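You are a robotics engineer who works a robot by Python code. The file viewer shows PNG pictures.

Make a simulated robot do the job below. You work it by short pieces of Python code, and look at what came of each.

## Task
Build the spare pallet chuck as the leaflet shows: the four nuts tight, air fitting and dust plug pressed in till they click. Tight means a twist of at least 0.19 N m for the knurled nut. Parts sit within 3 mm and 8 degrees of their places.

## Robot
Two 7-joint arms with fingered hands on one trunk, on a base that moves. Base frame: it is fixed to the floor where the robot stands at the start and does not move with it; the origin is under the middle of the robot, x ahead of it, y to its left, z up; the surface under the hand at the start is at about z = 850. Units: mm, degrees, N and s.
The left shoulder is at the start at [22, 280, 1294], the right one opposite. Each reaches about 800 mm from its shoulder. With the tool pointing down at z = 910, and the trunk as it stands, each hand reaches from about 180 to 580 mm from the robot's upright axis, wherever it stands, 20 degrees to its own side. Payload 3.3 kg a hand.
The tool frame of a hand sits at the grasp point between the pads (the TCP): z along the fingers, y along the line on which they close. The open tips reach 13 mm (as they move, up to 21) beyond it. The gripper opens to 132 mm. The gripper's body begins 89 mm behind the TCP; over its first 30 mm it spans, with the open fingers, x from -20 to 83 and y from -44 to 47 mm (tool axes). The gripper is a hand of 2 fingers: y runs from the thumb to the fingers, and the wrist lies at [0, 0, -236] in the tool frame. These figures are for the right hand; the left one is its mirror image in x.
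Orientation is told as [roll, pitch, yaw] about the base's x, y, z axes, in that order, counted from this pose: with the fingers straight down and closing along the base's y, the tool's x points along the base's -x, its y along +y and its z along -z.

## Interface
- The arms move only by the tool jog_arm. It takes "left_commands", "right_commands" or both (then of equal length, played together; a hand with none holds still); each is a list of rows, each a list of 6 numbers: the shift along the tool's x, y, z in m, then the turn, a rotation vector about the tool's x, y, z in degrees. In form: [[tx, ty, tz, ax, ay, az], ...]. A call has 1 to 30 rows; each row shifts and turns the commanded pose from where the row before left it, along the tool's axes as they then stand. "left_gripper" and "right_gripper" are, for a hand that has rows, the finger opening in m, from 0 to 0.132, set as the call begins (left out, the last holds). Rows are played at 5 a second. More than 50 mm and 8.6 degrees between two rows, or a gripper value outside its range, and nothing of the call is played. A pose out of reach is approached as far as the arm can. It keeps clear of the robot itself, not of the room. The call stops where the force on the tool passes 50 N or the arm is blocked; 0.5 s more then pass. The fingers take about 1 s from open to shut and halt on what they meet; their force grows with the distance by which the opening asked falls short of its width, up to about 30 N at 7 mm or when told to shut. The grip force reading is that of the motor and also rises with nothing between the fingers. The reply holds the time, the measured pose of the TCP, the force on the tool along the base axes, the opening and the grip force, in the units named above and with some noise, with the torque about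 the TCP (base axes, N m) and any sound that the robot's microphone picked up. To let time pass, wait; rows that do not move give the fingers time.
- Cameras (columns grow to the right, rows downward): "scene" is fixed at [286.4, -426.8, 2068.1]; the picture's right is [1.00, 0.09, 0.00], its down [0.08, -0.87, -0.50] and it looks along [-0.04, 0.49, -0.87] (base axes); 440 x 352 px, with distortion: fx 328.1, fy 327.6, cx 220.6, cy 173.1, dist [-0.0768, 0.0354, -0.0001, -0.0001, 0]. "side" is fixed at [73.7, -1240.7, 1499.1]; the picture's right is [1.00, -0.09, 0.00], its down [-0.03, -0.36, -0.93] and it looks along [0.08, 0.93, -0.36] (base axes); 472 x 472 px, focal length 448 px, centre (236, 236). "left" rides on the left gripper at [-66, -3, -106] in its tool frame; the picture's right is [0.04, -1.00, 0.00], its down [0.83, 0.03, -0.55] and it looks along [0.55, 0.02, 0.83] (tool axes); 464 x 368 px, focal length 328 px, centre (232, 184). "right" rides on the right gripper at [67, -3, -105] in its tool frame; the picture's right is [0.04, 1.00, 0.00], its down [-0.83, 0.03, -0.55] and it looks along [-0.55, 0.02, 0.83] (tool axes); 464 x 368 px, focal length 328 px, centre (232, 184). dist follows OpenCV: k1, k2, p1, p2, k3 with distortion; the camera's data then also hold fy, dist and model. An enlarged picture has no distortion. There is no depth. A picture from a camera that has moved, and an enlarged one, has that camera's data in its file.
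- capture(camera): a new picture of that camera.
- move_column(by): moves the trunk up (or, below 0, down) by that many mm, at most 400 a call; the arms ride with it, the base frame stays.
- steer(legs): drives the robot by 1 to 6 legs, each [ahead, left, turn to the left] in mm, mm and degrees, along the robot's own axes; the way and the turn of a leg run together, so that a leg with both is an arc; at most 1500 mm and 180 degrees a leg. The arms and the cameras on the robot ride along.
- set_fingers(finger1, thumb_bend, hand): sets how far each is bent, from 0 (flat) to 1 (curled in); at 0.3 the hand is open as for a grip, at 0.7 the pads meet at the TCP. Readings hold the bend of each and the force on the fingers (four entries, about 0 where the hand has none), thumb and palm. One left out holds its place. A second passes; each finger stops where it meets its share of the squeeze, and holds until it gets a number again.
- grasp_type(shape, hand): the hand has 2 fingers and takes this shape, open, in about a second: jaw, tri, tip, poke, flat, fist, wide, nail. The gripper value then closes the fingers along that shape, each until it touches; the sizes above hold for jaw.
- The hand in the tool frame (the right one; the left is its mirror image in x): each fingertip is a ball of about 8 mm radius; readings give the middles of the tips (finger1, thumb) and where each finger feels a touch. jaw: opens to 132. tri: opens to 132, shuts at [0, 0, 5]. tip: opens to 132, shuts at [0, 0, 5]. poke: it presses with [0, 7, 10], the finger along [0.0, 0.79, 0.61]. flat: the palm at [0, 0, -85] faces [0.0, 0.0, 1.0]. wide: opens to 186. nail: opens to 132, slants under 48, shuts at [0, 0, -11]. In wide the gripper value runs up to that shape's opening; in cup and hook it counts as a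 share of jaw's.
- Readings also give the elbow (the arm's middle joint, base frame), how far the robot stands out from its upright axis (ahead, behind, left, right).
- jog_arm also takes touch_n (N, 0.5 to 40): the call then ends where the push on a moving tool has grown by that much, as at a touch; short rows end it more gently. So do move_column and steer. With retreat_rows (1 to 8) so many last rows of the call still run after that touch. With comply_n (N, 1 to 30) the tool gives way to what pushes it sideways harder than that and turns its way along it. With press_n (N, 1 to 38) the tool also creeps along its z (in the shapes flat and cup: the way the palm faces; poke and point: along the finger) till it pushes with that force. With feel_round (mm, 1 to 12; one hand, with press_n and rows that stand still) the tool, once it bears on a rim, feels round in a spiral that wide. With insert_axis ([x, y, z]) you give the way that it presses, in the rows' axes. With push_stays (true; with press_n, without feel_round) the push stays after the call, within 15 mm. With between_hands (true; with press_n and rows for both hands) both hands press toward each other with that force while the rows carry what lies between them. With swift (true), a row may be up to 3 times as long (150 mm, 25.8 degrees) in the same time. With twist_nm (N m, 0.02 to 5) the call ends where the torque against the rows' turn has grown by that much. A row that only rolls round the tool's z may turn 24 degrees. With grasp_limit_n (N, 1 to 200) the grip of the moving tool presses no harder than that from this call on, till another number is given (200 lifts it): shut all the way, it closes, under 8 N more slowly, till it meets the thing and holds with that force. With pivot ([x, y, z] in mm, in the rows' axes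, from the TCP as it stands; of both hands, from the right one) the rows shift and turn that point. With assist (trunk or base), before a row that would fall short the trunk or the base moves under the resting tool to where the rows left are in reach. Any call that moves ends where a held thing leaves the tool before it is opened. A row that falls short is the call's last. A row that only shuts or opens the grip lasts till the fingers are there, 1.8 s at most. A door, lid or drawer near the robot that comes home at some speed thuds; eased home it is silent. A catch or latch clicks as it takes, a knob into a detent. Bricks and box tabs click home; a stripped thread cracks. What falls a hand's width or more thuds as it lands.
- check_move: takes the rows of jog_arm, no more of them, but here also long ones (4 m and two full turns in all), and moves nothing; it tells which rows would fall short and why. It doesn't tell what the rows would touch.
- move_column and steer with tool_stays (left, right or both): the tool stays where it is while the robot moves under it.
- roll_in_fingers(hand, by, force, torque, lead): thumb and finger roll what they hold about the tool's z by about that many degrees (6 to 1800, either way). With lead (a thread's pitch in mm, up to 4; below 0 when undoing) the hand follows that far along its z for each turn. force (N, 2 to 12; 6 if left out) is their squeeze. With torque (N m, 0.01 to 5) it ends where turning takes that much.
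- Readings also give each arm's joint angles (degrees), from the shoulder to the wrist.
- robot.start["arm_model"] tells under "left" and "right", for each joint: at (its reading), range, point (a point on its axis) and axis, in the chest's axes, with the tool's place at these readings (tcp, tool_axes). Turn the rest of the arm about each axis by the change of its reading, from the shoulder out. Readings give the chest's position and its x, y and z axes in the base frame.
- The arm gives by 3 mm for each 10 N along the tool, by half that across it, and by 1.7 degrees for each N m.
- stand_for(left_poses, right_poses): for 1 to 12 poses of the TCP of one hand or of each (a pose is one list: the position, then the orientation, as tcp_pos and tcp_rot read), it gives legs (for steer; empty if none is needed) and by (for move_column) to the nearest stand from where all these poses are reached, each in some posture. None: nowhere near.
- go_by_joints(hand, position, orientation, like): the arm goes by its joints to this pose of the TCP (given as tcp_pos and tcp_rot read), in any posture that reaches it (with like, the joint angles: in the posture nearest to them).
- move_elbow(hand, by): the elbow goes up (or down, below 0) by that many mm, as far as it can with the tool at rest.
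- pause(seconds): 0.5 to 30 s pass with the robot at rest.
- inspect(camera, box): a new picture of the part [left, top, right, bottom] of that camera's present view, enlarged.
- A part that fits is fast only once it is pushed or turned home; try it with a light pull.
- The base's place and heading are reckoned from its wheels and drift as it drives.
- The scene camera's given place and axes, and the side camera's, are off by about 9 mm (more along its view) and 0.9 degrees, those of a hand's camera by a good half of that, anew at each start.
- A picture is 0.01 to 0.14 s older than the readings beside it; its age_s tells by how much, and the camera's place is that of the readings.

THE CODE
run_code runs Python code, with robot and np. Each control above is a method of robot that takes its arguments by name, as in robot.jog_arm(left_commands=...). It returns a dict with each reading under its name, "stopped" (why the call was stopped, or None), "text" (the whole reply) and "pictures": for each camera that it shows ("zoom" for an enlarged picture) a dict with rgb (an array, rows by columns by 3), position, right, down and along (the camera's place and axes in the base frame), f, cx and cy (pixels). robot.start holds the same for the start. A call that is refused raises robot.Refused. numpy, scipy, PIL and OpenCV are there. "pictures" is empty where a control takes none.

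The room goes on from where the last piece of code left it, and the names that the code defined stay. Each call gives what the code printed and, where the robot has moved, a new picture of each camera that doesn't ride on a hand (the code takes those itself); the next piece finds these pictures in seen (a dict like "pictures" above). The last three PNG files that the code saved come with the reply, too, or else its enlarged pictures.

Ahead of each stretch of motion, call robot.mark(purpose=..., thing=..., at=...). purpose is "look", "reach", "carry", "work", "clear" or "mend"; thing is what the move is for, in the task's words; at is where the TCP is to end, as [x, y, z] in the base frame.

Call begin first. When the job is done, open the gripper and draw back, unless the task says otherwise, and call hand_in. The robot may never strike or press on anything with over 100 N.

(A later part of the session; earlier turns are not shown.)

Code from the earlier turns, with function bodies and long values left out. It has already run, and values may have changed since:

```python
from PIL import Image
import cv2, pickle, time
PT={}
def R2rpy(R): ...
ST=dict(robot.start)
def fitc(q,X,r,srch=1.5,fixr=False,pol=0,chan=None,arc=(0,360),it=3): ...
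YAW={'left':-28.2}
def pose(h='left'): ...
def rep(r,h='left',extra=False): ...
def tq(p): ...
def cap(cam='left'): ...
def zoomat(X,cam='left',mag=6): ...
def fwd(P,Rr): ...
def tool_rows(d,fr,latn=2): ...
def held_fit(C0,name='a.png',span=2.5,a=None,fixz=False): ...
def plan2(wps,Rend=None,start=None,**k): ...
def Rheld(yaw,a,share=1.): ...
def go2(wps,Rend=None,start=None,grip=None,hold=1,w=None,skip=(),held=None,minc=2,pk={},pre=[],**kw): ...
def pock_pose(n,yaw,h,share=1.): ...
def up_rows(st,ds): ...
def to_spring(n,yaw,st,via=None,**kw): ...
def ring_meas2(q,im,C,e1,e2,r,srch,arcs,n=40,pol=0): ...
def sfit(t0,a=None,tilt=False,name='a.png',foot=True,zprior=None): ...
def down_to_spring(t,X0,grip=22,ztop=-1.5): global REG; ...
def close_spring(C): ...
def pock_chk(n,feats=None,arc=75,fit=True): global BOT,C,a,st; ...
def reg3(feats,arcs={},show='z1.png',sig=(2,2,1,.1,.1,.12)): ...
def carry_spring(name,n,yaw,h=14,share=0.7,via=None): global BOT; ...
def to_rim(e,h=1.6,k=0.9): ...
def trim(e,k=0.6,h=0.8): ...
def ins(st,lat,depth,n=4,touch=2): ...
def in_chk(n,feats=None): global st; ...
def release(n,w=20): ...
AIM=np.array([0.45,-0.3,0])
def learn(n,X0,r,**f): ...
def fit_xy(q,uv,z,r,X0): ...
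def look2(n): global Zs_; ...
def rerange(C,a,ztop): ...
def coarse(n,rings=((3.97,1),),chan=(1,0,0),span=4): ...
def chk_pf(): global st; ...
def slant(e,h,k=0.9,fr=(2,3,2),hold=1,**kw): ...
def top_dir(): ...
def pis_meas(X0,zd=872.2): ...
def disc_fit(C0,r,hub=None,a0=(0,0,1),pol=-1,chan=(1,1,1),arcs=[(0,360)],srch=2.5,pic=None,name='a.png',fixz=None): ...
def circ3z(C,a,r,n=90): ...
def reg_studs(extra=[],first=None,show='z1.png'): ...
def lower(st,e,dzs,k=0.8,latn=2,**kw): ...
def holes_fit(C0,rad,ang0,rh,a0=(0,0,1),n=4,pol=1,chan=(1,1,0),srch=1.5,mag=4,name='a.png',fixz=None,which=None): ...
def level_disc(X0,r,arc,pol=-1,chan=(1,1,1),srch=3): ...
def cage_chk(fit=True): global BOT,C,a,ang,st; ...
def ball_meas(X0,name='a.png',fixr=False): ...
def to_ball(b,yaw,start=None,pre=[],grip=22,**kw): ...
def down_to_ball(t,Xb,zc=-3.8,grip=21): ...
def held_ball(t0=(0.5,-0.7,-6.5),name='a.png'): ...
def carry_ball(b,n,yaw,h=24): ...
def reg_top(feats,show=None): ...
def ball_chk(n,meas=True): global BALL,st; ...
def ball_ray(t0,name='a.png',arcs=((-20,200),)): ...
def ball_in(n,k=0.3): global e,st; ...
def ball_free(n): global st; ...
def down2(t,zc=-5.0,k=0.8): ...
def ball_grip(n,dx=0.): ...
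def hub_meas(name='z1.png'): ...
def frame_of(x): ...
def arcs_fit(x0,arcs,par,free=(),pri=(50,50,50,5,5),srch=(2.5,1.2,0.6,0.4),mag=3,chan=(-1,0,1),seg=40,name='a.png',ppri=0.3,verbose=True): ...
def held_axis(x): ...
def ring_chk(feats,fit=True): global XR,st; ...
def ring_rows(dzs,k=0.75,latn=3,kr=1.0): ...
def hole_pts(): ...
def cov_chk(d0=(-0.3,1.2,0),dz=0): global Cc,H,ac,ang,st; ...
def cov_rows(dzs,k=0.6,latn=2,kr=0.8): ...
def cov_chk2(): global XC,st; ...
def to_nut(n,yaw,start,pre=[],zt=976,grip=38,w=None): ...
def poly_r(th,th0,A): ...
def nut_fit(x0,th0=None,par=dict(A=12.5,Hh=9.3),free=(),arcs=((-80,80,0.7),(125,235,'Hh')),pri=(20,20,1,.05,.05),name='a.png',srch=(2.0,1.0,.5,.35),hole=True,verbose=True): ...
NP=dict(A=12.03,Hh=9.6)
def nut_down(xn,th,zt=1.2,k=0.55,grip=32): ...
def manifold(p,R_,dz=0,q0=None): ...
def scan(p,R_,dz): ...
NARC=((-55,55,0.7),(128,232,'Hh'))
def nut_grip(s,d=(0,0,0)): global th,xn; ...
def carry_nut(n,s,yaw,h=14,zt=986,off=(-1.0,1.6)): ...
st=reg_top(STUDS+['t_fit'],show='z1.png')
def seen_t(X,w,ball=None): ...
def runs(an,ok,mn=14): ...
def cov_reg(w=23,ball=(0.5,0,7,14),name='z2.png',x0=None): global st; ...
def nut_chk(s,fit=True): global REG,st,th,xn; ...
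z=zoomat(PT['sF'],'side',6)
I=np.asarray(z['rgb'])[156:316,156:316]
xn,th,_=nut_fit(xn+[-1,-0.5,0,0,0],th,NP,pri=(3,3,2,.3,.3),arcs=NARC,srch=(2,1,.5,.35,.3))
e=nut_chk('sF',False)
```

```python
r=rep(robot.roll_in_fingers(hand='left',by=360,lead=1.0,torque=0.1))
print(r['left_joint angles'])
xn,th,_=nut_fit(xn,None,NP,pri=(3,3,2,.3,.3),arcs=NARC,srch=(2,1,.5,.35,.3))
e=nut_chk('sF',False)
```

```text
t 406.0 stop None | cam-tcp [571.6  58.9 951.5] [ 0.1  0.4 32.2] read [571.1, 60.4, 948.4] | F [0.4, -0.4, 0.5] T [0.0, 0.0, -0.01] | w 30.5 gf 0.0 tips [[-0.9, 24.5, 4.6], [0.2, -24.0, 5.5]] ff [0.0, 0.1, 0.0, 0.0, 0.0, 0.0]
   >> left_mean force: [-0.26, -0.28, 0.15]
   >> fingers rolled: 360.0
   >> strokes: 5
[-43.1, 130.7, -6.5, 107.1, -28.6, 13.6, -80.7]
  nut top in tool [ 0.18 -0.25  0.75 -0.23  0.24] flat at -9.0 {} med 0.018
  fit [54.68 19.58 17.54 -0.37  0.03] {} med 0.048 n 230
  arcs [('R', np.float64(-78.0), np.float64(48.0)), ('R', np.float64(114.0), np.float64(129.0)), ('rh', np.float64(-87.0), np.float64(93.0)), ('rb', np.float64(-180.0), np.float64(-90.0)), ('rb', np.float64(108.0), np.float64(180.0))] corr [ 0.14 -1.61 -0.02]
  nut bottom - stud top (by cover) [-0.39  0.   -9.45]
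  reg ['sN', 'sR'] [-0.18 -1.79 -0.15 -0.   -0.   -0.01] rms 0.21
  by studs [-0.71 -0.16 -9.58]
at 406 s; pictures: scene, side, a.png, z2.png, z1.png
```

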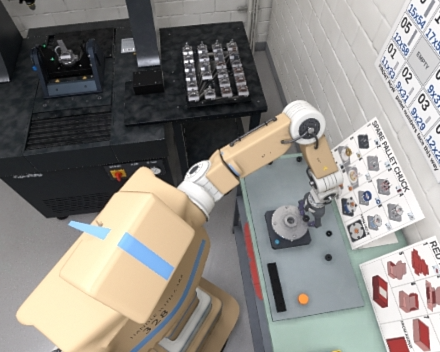

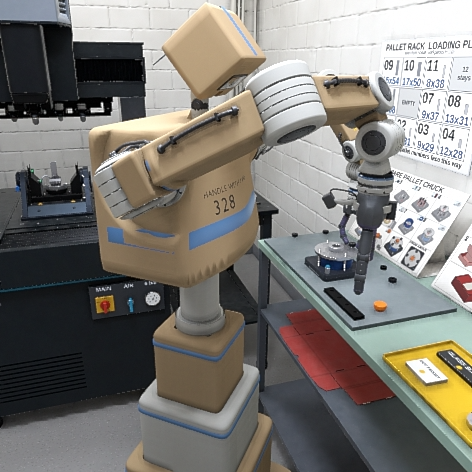

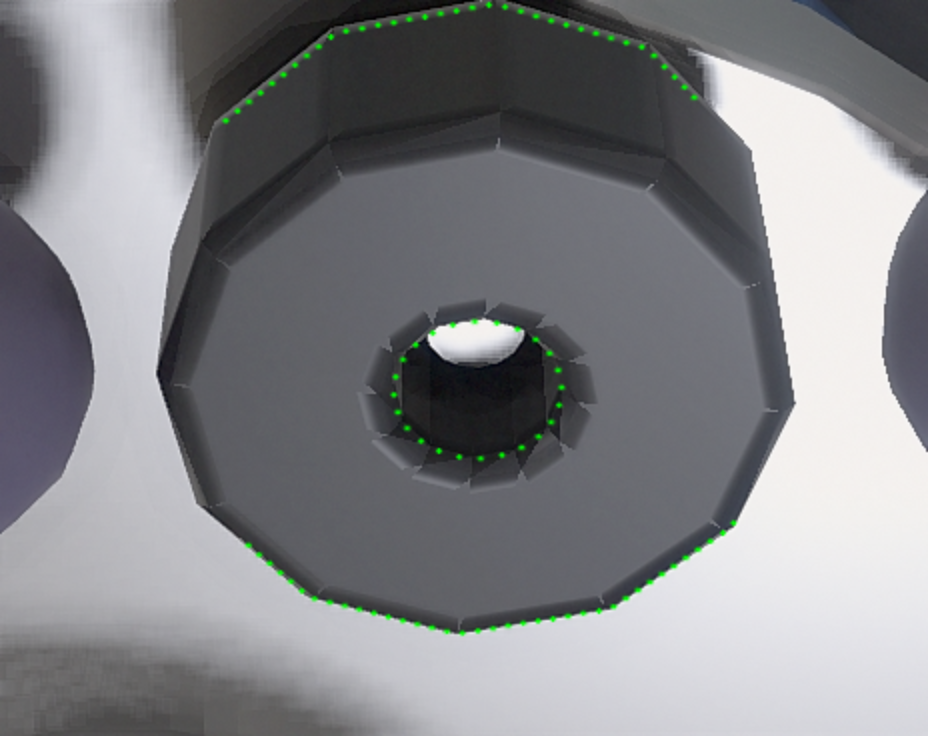

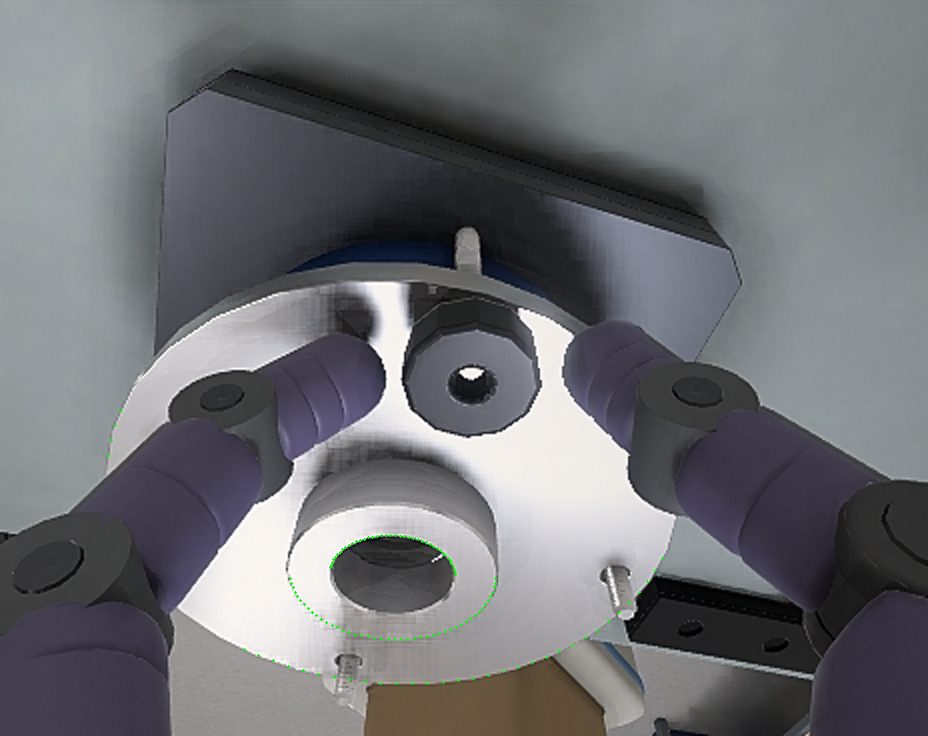

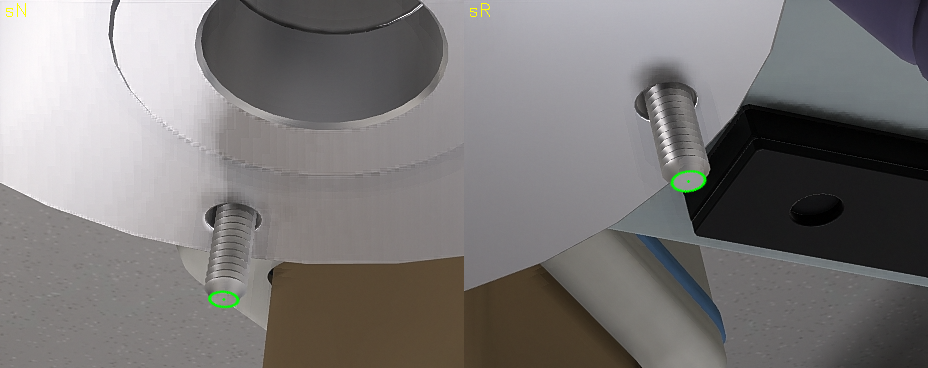

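```python
YAW['left']=32.2
def split(total,mx=24.,first=(12,),last=(12,)):
    rest=abs(total)-sum(first)-sum(last);n=int(np.ceil(rest/mx-1e-9));return np.sign(total)*np.array(list(first)+[rest/n]*n+list(last))
def swing_back(j7_to=143,hop=6.,dz=0.,lat=(0,0),pre=2,grip=30):
    global xn,th
    j7=ST['left_joint angles'][6];ang_=j7_to-j7;ang_=ang_-((th+ang_+15)%30-15)
    if j7+ang_>152: ang_-=30
    A=split(-ang_,first=(4,14),last=(14,5));Z=np.zeros(len(A));Z[:2]=-hop/2;Z[-2:]=(hop+dz)/2
    rows=[[0.]*6]*pre+[[0.,0.,float(z_/1000),0.,0.,float(a_)] for z_,a_ in zip(Z,A)]+[[0.]*6];rows[pre][0]=lat[0]/1000;rows[pre][1]=lat[1]/1000
    c_=robot.check_move(left_commands=rows)['text'];assert 'every row is in reach' in c_,c_
    r=rep(robot.jog_arm(left_commands=rows,left_gripper=grip/1000));YAW['left']+=ang_;print('   back',round(ang_),'q',r['left_joint angles']);assert r['stopped'] is None
    p,R_=pose();a=R_.T@[0,0,-1.]
    xn,th,_=nut_fit(np.r_[AIM[:2],1.0,np.degrees(a[:2])],None,NP,pri=(3,3,2,.1,.1),arcs=NARC,srch=(2.5,1.2,.5,.35,.3));return r
try: r=swing_back(pre=0,dz=0.0)
except robot.Refused as ex: print(ex)
```

```text
row 2 steps farther than a row can; nothing moved
at 406 s; pictures: scene, side
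```

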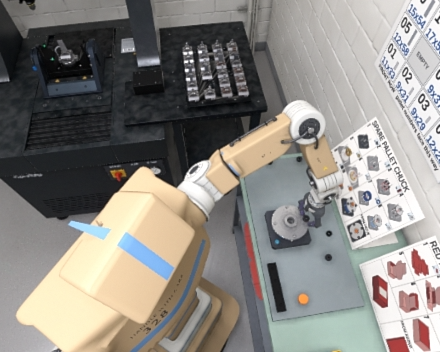

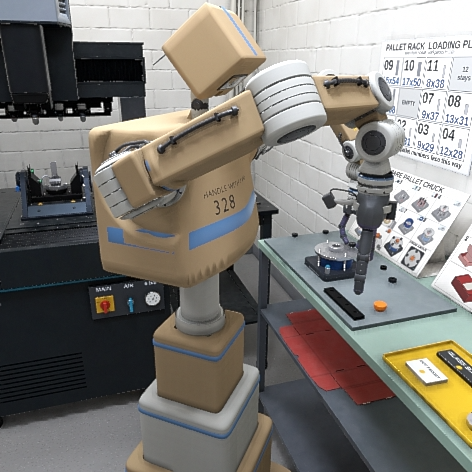

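```python
def swing_back(j7_to=143,hop=6.,dz=0.,lat=(0,0),pre=2,grip=30):
    global xn,th
    j7=ST['left_joint angles'][6];ang_=j7_to-j7;ang_=ang_-((th+ang_+15)%30-15)
    if j7+ang_>152: ang_-=30
    A=split(-ang_,first=(7,17),last=(17,8,2));Z=np.zeros(len(A));Z[0]=-hop;Z[-2:]=np.array([0.6,0.4])*(hop+dz)
    rows=[[0.]*6 for _ in range(pre)]+[[0.,0.,float(z_/1000),0.,0.,float(a_)] for z_,a_ in zip(Z,A)]+[[0.]*6];rows[pre][0]=lat[0]/1000;rows[pre][1]=lat[1]/1000
    c_=robot.check_move(left_commands=rows)['text'];assert 'every row is in reach' in c_,c_
    r=rep(robot.jog_arm(left_commands=rows,left_gripper=grip/1000));YAW['left']+=ang_;print('   back',round(ang_),'q',r['left_joint angles']);assert r['stopped'] is None
    p,R_=pose();a=R_.T@[0,0,-1.]
    xn,th,_=nut_fit(np.r_[AIM[:2],1.0,np.degrees(a[:2])],None,NP,pri=(3,3,2,.1,.1),arcs=NARC,srch=(2.5,1.2,.5,.35,.3));return r
r=swing_back(pre=0,dz=0.0)
```

```text
t 408.8 stop None | cam-tcp [572.4  57.9 951.2] [  -0.    -0.3 -108.8] read [572.7, 59.3, 948.2] | F [0.0, -0.6, -0.3] T [0.02, -0.02, -0.01] | w 28.6 gf 0.2 tips [[0.1, 22.2, 5.2], [0.2, -24.0, 5.5]] ff [0.0, 0.1, 0.0, 0.0, 0.0, 0.0]
   back 219 q [-49.2, 112.1, 21.6, 104.0, -57.4, 7.0, 127.8]
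  nut top in tool [ 1.27 -2.02  0.52  0.33  0.01] flat at -0.7 {} med 0.019
at 409 s; pictures: scene, side, a.png
```

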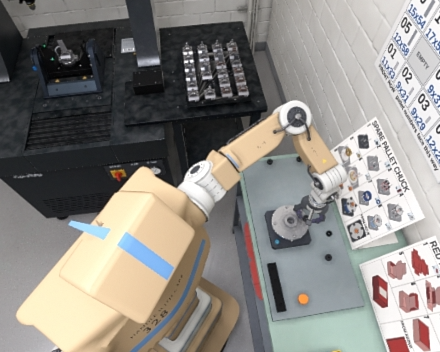

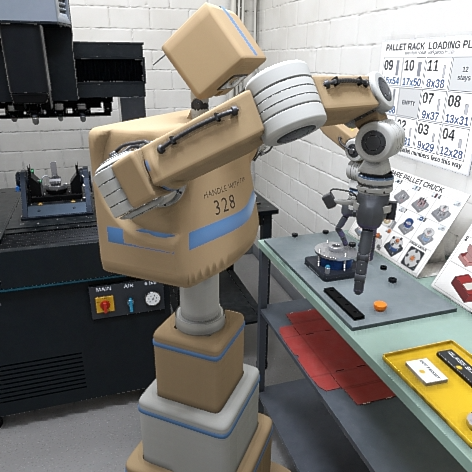

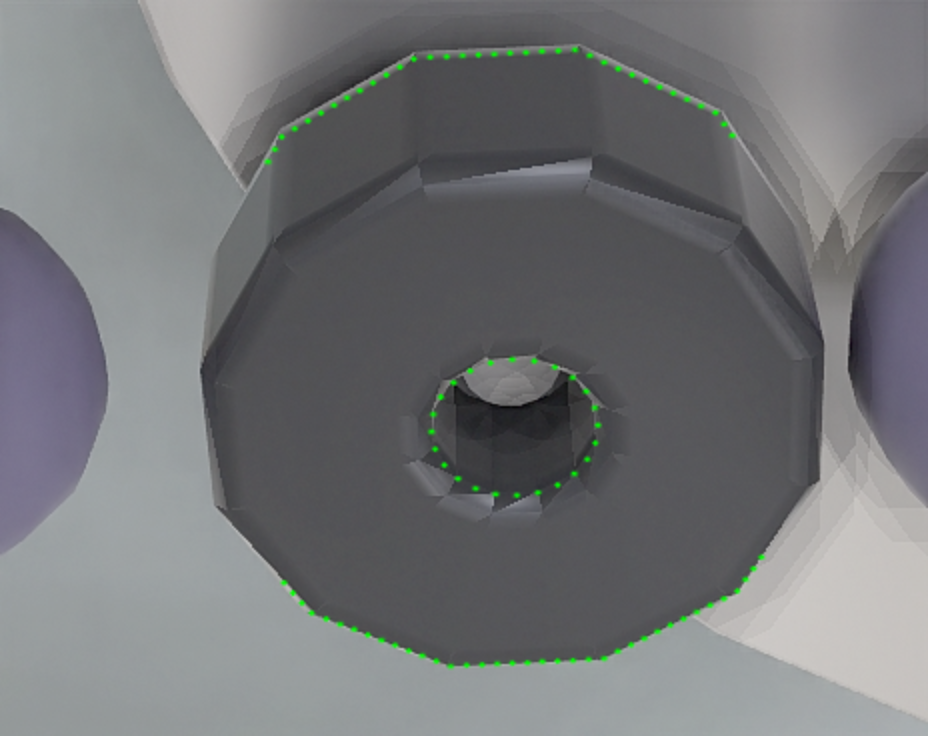

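```python
def stroke(total=None,grip=5,tw=0.09,j7_to=-152,k=0.6):
    global xn,th
    d_=xn[:2]-AIM[:2];d_=d_*k*(np.linalg.norm(d_)>0.7)
    r=rep(robot.jog_arm(left_commands=[[float(d_[0]/1000),float(d_[1]/1000),0,0,0,0],[0.]*6],left_gripper=0.0,grasp_limit_n=grip))
    if total is None: total=r['left_joint angles'][6]-j7_to
    A=split(total,first=(8,16),last=(16,8));rows=[[0.,0.,0.,0.,0.,float(a_)] for a_ in A];rows[0][2]=rows[-1][2]=0.4*total/360/1000
    y0=R2rpy(pose()[1])[2]
    r=rep(robot.jog_arm(left_commands=rows,twist_nm=tw));y1=R2rpy(pose()[1])[2];done=(y0-y1+20)%360-20;YAW['left']-=done
    p,R_=pose();a=R_.T@[0,0,-1.];print('   turned %.0f of %.0f'%(done,total),'q',r['left_joint angles'])
    xn,th,_=nut_fit(np.r_[AIM[:2],1.0,np.degrees(a[:2])],None,NP,pri=(3,3,2,.1,.1),arcs=NARC,srch=(2.5,1.2,.5,.35,.3));return r
r=stroke(285)
e=nut_chk('sF',False)
```

```text
t 409.7 stop None | cam-tcp [572.   59.9 952.1] [   0.1   -0.4 -108.9] read [572.7, 60.2, 949.7] | F [-1.4, -0.8, -0.3] T [0.02, 0.02, 0.0] | w 19.0 gf 5.0 tips [[0.3, 18.6, 5.3], [0.5, -18.7, 4.6]] ff [2.7, 0.0, 0.0, 0.0, 4.2, 0.0]
   >> left_touch: [[0.0, 11.0, 4.6], [1.1, -12.3, 5.3]]
t 412.9 stop None | cam-tcp [570.9  58.4 951.5] [ -0.4   0.1 -34.2] read [570.8, 59.2, 949.1] | F [2.0, -0.4, 0.1] T [0.03, 0.0, 0.0] | w 17.3 gf 5.4 tips [[0.3, 18.6, 5.3], [0.3, -17.6, 5.0]] ff [5.2, 0.1, 0.0, 0.0, 4.9, 0.0]
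   >> left_touch: [[-0.9, 12.8, 4.4], [1.5, -11.0, 4.9]]
   turned 285 of 285 q [-43.9, 134.6, -10.9, 107.6, -22.0, 14.1, -144.8]
  nut top in tool [ 0.35  0.29  0.51 -0.14  0.41] flat at -0.6 {} med 0.015
  fit [ 40.36 -42.2   16.78   0.06   0.4 ] {} med 0.048 n 140
  arcs [('R', np.float64(-24.0), np.float64(90.0)), ('rh', np.float64(-15.0), np.float64(78.0)), ('rb', np.float64(78.0), np.float64(111.0))] corr [ 1.15 -1.36 -0.81]
  nut bottom - stud top (by cover) [-0.05  0.41 -9.99]
  check sL [-0.07  0.18  0.  ] 0.016
at 413 s; pictures: scene, side, a.png, z2.png
```

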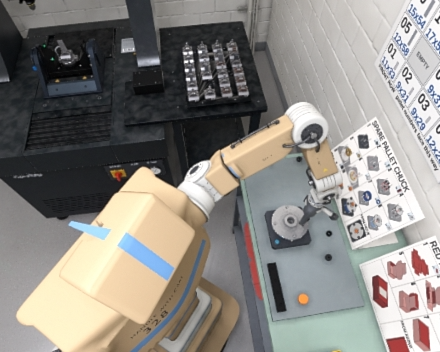

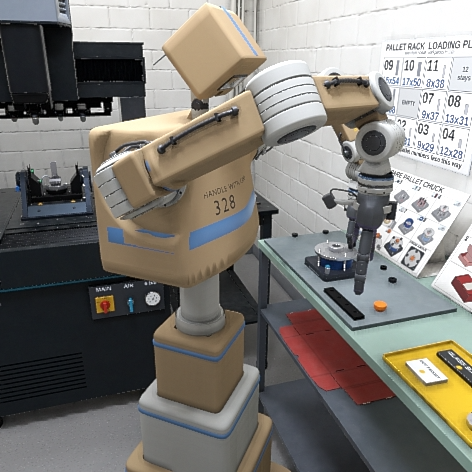

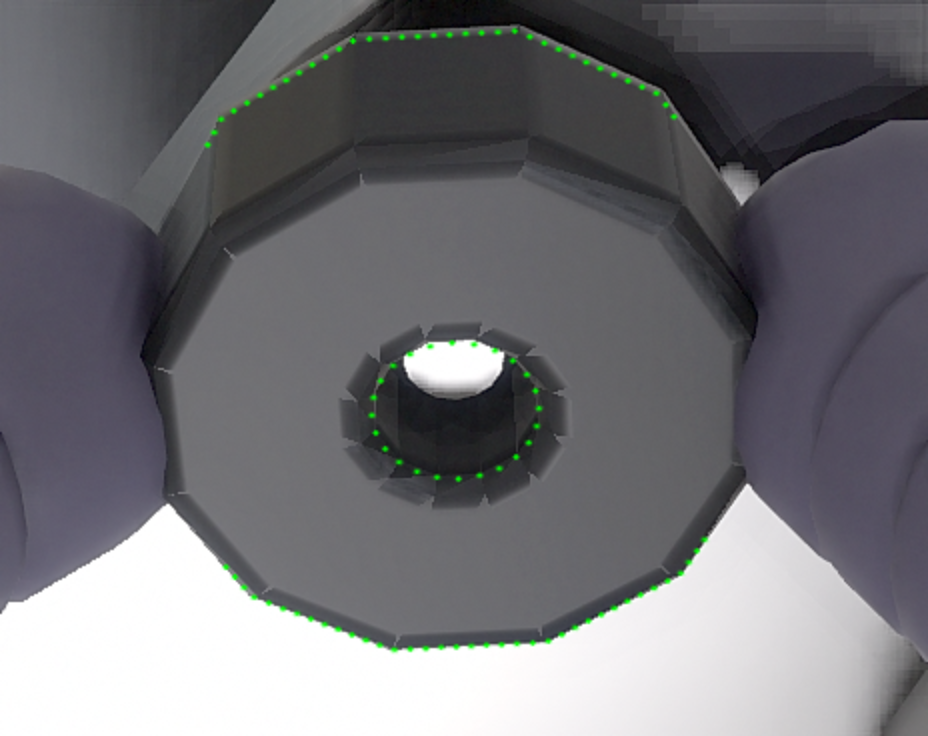

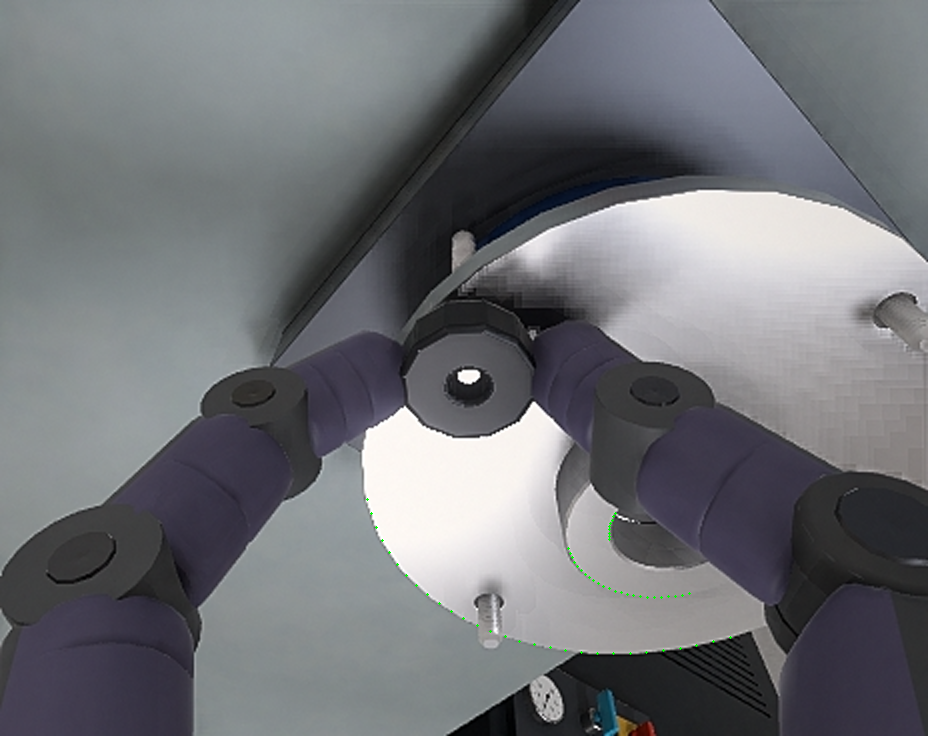

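```python
def cycle(back=300,total=300,s='sF',**kw):
    j7=ST['left_joint angles'][6]
    r=swing_back(j7_to=j7+back,dz=float(np.clip(xn[2]-1.0,-1,1))*0.6,pre=2)
    r=stroke(total,**kw);e=nut_chk(s,False);return r
def swing_back(j7_to=143,hop=6.,dz=0.,lat=(0,0),pre=2,grip=30):
    global xn,th
    j7=ST['left_joint angles'][6];ang_=j7_to-j7;ang_=ang_-((th+ang_+15)%30-15)
    A=split(-ang_,first=(7,17),last=(17,8,2));Z=np.zeros(len(A));Z[0]=-hop;Z[-2:]=np.array([0.6,0.4])*(hop+dz)
    rows=[[0.]*6 for _ in range(pre)]+[[0.,0.,float(z_/1000),0.,0.,float(a_)] for z_,a_ in zip(Z,A)]+[[0.]*6];rows[pre][0]=lat[0]/1000;rows[pre][1]=lat[1]/1000
    c_=robot.check_move(left_commands=rows)['text'];assert 'every row is in reach' in c_,c_
    r=rep(robot.jog_arm(left_commands=rows,left_gripper=grip/1000));YAW['left']+=ang_;print('   back',round(ang_),'q',r['left_joint angles']);assert r['stopped'] is None
    p,R_=pose();a=R_.T@[0,0,-1.]
    xn,th,_=nut_fit(np.r_[AIM[:2],1.0,np.degrees(a[:2])],None,NP,pri=(3,3,2,.1,.1),arcs=NARC,srch=(2.5,1.2,.5,.35,.3),name='z1.png');return r
r=cycle(300,310)
```

```text
t 417.5 stop None | cam-tcp [570.5  57.4 952.4] [ -0.1  -0.3 -93.4] read [570.4, 59.7, 949.1] | F [0.2, -1.1, 0.2] T [0.02, 0.01, -0.02] | w 29.9 gf 0.0 tips [[0.1, 22.7, 4.8], [-0.2, -22.0, 5.0]] ff [0.0, 0.1, 0.0, 0.0, 0.1, 0.1]
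   back 301 q [-50.7, 110.0, 25.2, 104.3, -60.1, 5.7, 142.4]
  nut top in tool [0.99 0.62 0.72 0.32 0.11] flat at -0.1 {} med 0.019
t 418.5 stop None | cam-tcp [571.6  58.4 951.2] [ -0.1  -0.3 -93.6] read [571.1, 59.2, 948.6] | F [0.3, -0.3, -0.9] T [0.0, 0.02, 0.02] | w 20.9 gf 5.2 tips [[-0.3, 19.1, 4.7], [0.2, -18.8, 3.3]] ff [4.4, 0.1, 0.1, 0.0, 4.2, 0.0]
   >> left_touch: [[0.0, 13.4, 4.6], [0.3, -12.4, 3.4]]
t 421.9 stop None | cam-tcp [571.8  58.6 950.6] [ -0.3   0.1 -43.4] read [571.5, 60.2, 948.5] | F [2.9, -0.4, 1.5] T [-0.01, -0.01, 0.06] | w 21.0 gf 4.4 tips [[1.1, 17.3, 4.7], [0.2, -18.8, 3.3]] ff [4.8, 0.0, 0.1, 0.0, 3.7, 0.0]
   >> left_touch: [[-1.1, 9.8, 5.0], [0.3, -12.3, 4.1]]
   turned 310 of 310 q [-43.8, 136.2, -12.8, 107.7, -19.7, 14.8, -153.2]
  nut top in tool [ 0.3  -0.8   0.52 -0.13  0.33] flat at 2.0 {} med 0.015
  fit [ 33.12 -49.17  16.08   0.1    0.32] {} med 0.057 n 101
  arcs [('R', np.float64(-15.0), np.float64(96.0)), ('rh', np.float64(12.0), np.float64(72.0))] corr [ 1.   -0.95 -0.55]
  nut bottom - stud top (by cover) [  0.05   0.28 -10.64]
  check sL [-0.15  0.24  0.  ] 0.016
at 422 s; pictures: scene, side, z1.png, a.png, z2.png
```

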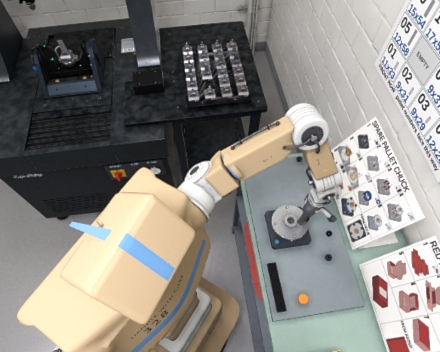

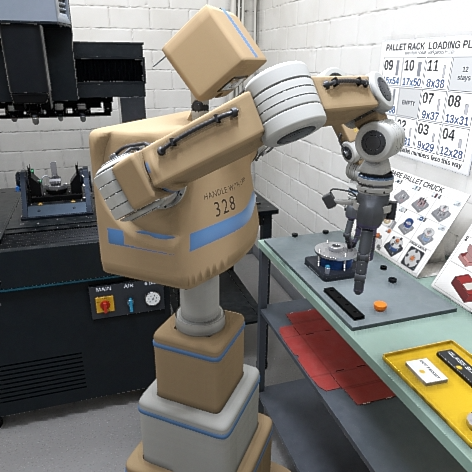

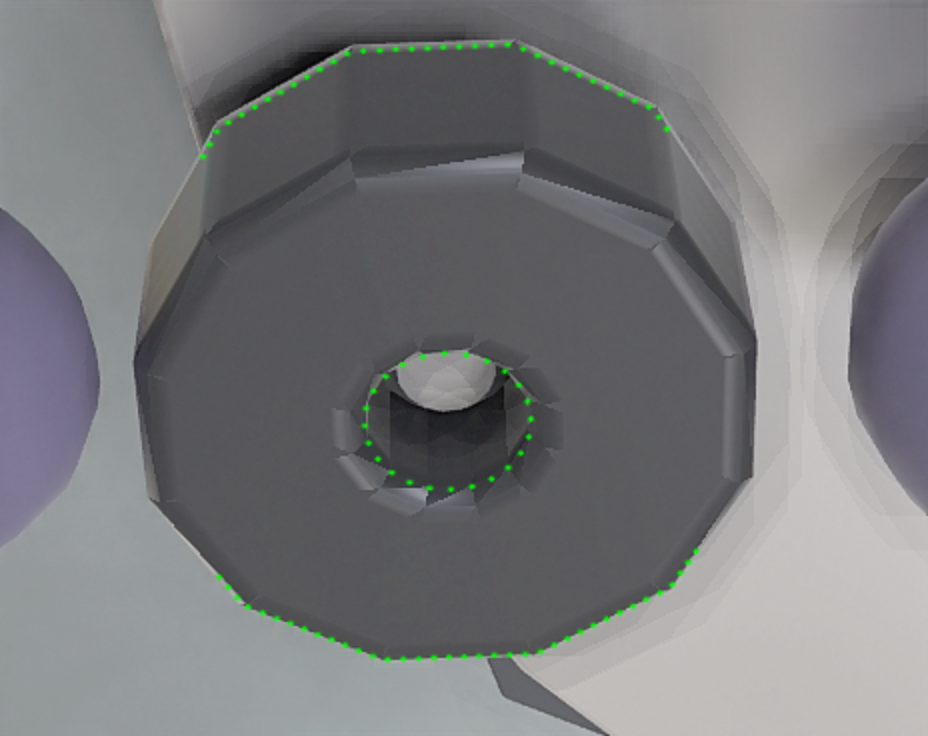

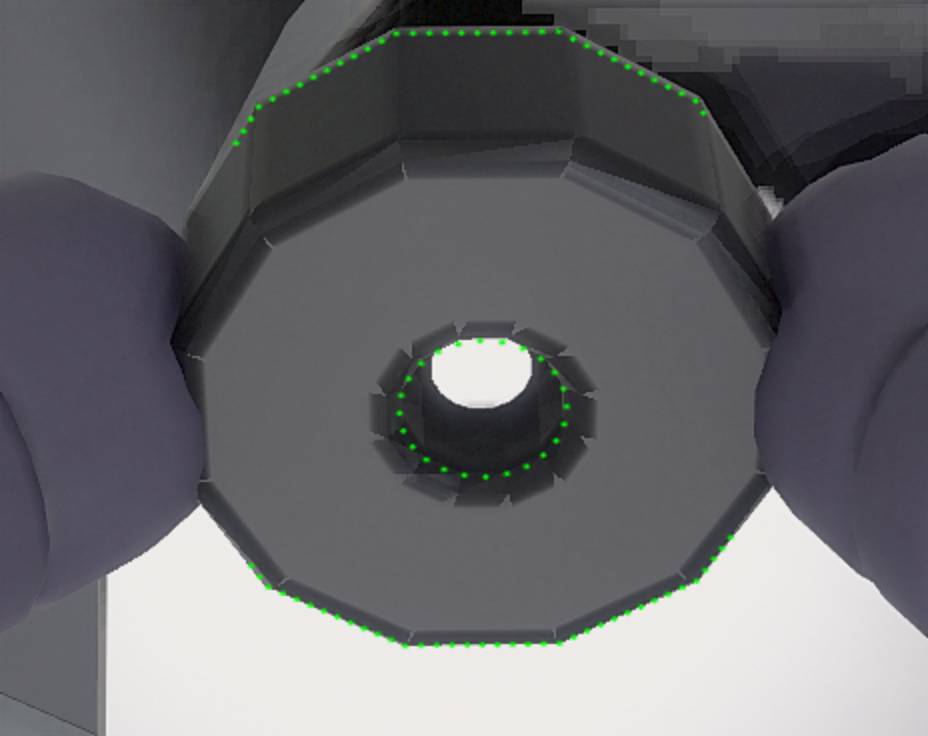

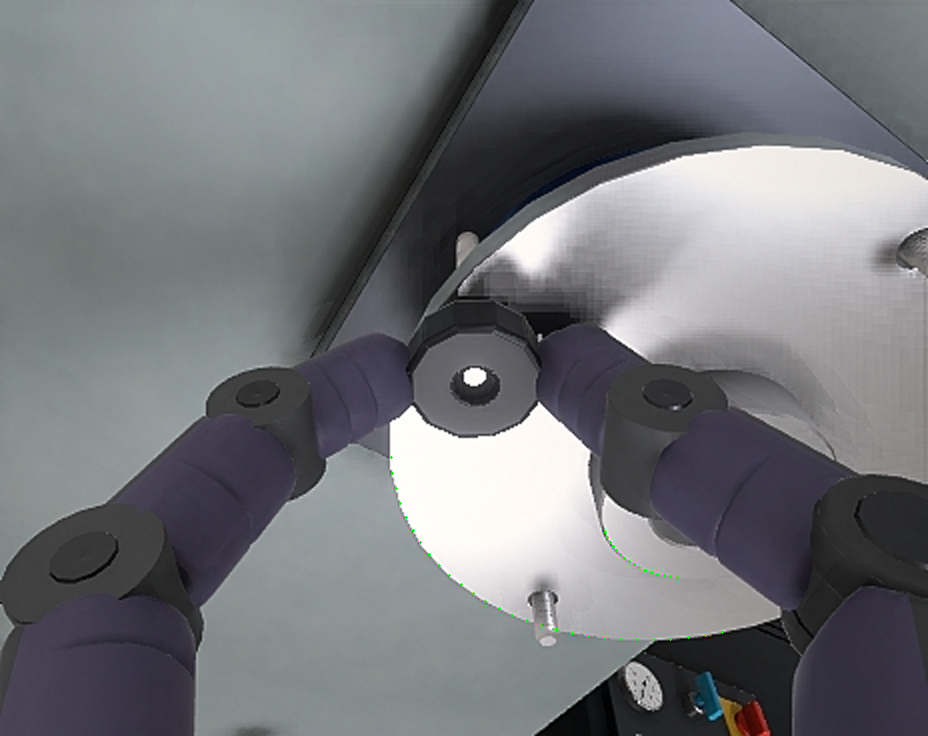

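```python
r=cycle(305,305)
```

```text
t 426.5 stop None | cam-tcp [570.6  57.1 949.5] [  -0.3   -0.3 -105.3] read [571.7, 59.5, 948.0] | F [0.4, 1.0, 0.1] T [0.0, -0.01, 0.0] | w 30.0 gf 0.0 tips [[-0.6, 22.4, 5.3], [0.3, -23.7, 4.0]] ff [0.0, 0.1, 0.1, 0.0, 0.0, 0.0]
   back 298 q [-49.9, 111.1, 23.7, 103.9, -59.3, 6.7, 130.8]
  nut top in tool [ 0.71 -0.61  0.11  0.34  0.31] flat at 0.0 {} med 0.016
t 427.5 stop None | cam-tcp [571.2  58.9 949.5] [  -0.2   -0.2 -105.3] read [571.9, 59.4, 948.0] | F [0.6, 0.5, 0.0] T [0.0, -0.02, 0.01] | w 21.0 gf 4.8 tips [[0.0, 17.7, 4.6], [0.1, -18.3, 3.1]] ff [4.9, 0.1, 0.1, 0.1, 4.1, 0.1]
   >> left_mean force: [0.06, 0.09, 0.01]
   >> left_touch: [[0.2, 11.7, 4.8], [0.4, -12.7, 3.9]]
t 430.9 stop None | cam-tcp [572.1  59.3 950.2] [ -0.1   0.1 -50.6] read [571.2, 60.4, 947.0] | F [1.5, -0.6, 0.2] T [0.03, 0.0, 0.03] | w 19.1 gf 5.0 tips [[-0.2, 17.0, 6.1], [0.4, -18.5, 4.2]] ff [4.7, 0.0, 0.0, 0.0, 3.9, 0.0]
   >> left_touch: [[-0.2, 10.6, 5.1], [-0.7, -11.9, 4.1]]
   turned 305 of 305 q [-44.3, 136.0, -12.3, 107.7, -20.0, 14.3, -160.4]
  nut top in tool [ 0.13 -0.77  1.2  -0.08  0.12] flat at 5.0 {} med 0.016
  fit [ 26.32 -52.92  15.38  -0.07   0.12] {} med 0.065 n 81
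  arcs [('R', np.float64(-9.0), np.float64(93.0)), ('rh', np.float64(-129.0), np.float64(-108.0))] corr [ 0.47 -1.42 -0.6 ]
  nut bottom - stud top (by cover) [ -0.15   0.52 -11.83]
  check sL [0.3  0.11 0.  ] 0.01
at 431 s; pictures: scene, side, z1.png, a.png, z2.png
```

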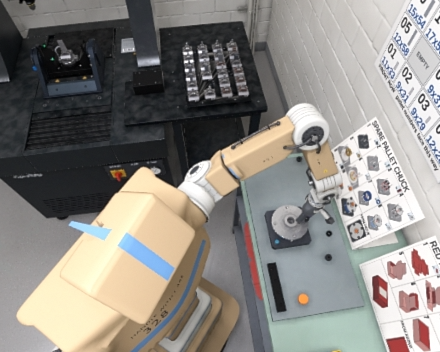

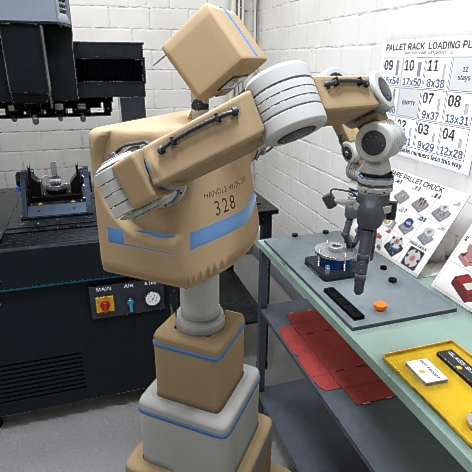

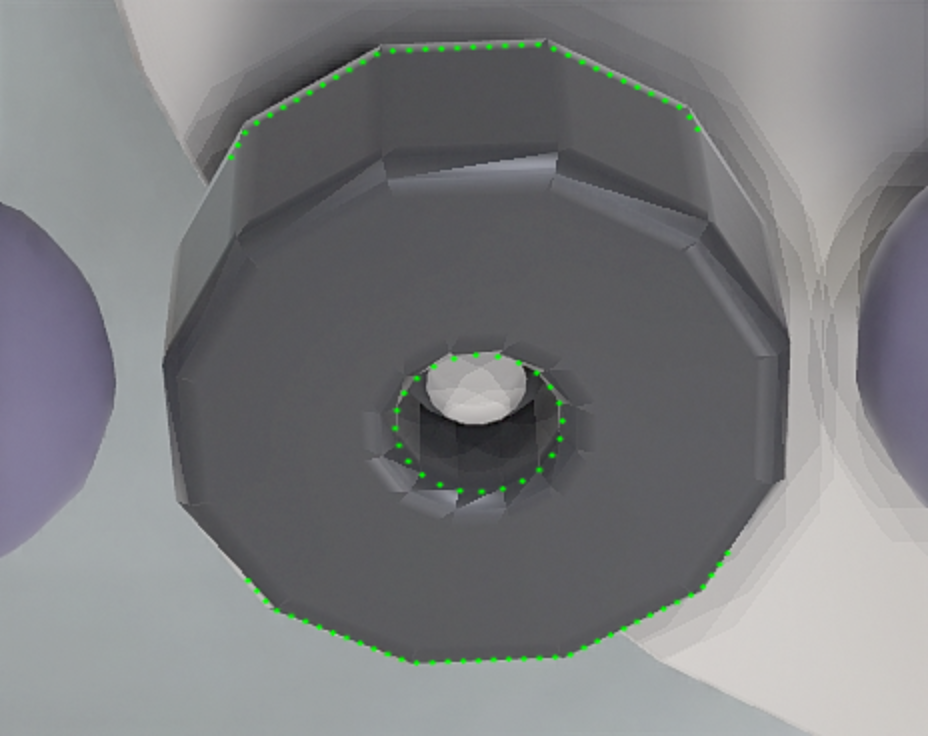

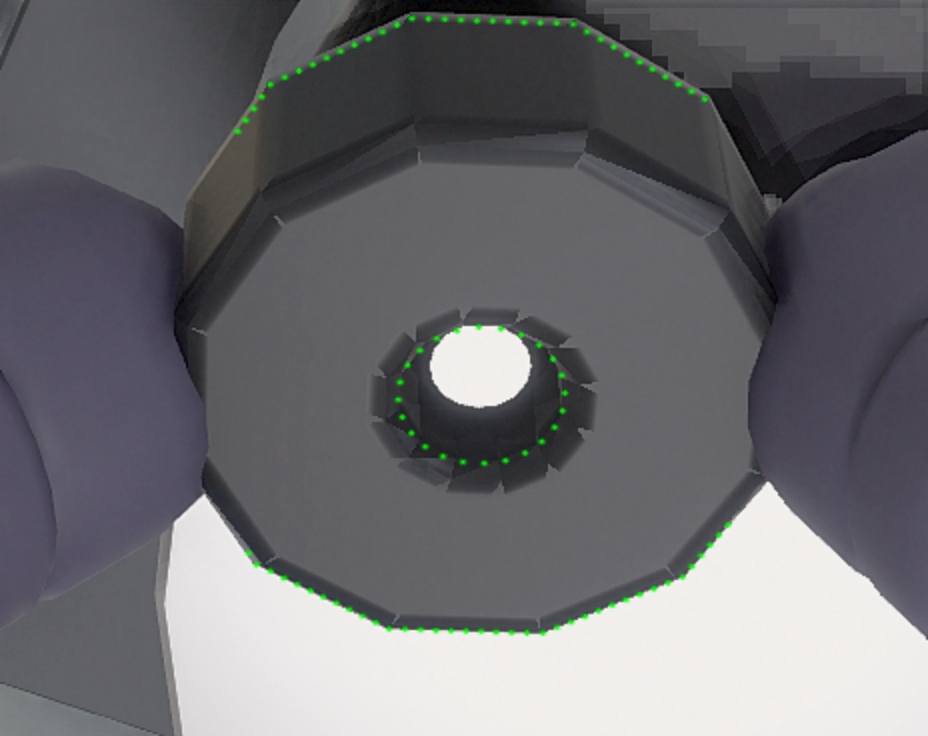

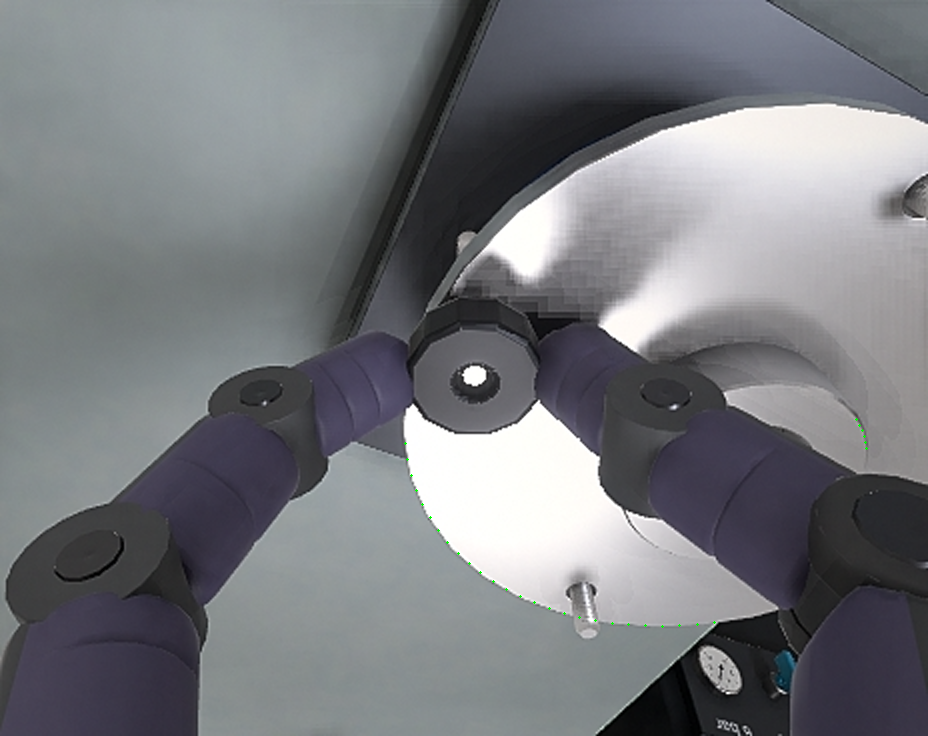

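```python
def stud_depth(d0=2.5):
    p,R_=pose();a=held_axis(xn);z=zoomat(p+R_@(xn[:3]+a*d0),'left',6);q=tq(z);o=q['position'];best=None
    for dd in (d0-1,d0,d0+1):
        X,r_,e_=fitc(q,xn[:3]+a*dd,2.0,srch=0.7,pol=-1,chan=(1,1,1),fixr=True,arc=(-120,120),it=5)
        if best is None or e_<best[0]: best=(e_,X)
    X=best[1];d_=(X-o)/np.linalg.norm(X-o);s=np.linalg.lstsq(np.c_[a,-d_],o-xn[:3],rcond=None)[0];print('  stud top below nut top %.2f (e %.3f)'%(s[0],best[0]));return s[0]
stud_depth()
```

```text
stud top below nut top 2.82 (e 0.011)
at 431 s; pictures: 2436_zoom.png
```

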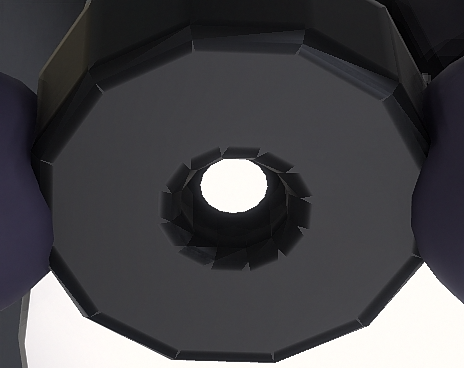

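```python
r=cycle(305,300)
stud_depth()
```

```text
t 435.5 stop None | cam-tcp [569.5  58.7 951.3] [  -0.1   -0.4 -115.3] read [570.0, 59.9, 947.7] | F [0.0, 0.3, -0.3] T [-0.04, 0.0, 0.01] | w 30.2 gf 0.0 tips [[0.2, 22.9, 6.3], [-0.3, -23.7, 4.3]] ff [0.1, 0.0, 0.1, 0.0, 0.1, 0.0]
   back 295 q [-50.0, 110.6, 23.7, 104.3, -59.2, 6.1, 120.7]
  nut top in tool [0.86 0.87 1.37 0.36 0.13] flat at 0.2 {} med 0.017
t 436.7 stop None | cam-tcp [570.7  59.4 949.9] [  -0.    -0.3 -115.4] read [572.1, 59.9, 948.8] | F [0.7, -0.4, 0.3] T [-0.02, -0.01, 0.01] | w 20.8 gf 4.7 tips [[0.3, 18.0, 4.8], [0.5, -18.9, 4.4]] ff [5.4, 0.0, 0.1, 0.1, 4.4, 0.0]
   >> left_touch: [[-0.5, 12.6, 4.6], [0.6, -12.0, 3.5]]
t 440.1 stop None | cam-tcp [571.8  59.4 949.4] [ -0.4   0.1 -55.5] read [571.5, 60.4, 947.9] | F [0.9, -1.0, 0.4] T [0.0, 0.01, 0.06] | w 19.6 gf 4.9 tips [[0.0, 17.3, 5.3], [-0.2, -17.7, 4.6]] ff [4.5, 0.0, 0.0, 0.0, 4.2, 0.0]
   >> left_touch: [[-0.1, 10.9, 5.4], [0.5, -11.9, 4.2]]
   turned 300 of 300 q [-44.8, 137.5, -13.8, 107.5, -17.6, 14.9, -164.3]
  nut top in tool [ 0.65 -0.66  1.76 -0.1   0.35] flat at 2.3 {} med 0.016
  fit [ 22.28 -54.94  15.45  -0.1    0.35] {} med 0.048 n 84
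  arcs [('R', np.float64(-3.0), np.float64(87.0)), ('rh', np.float64(-132.0), np.float64(-93.0)), ('rb', np.float64(-174.0), np.float64(-132.0))] corr [ 1.04 -1.94  0.03]
  nut bottom - stud top (by cover) [ -0.05   0.62 -12.55]
  check sL [0.15 0.09 0.  ] 0.01
  stud top below nut top 2.06 (e 0.012)
at 440 s; pictures: scene, side, z1.png, a.png, z2.png
```

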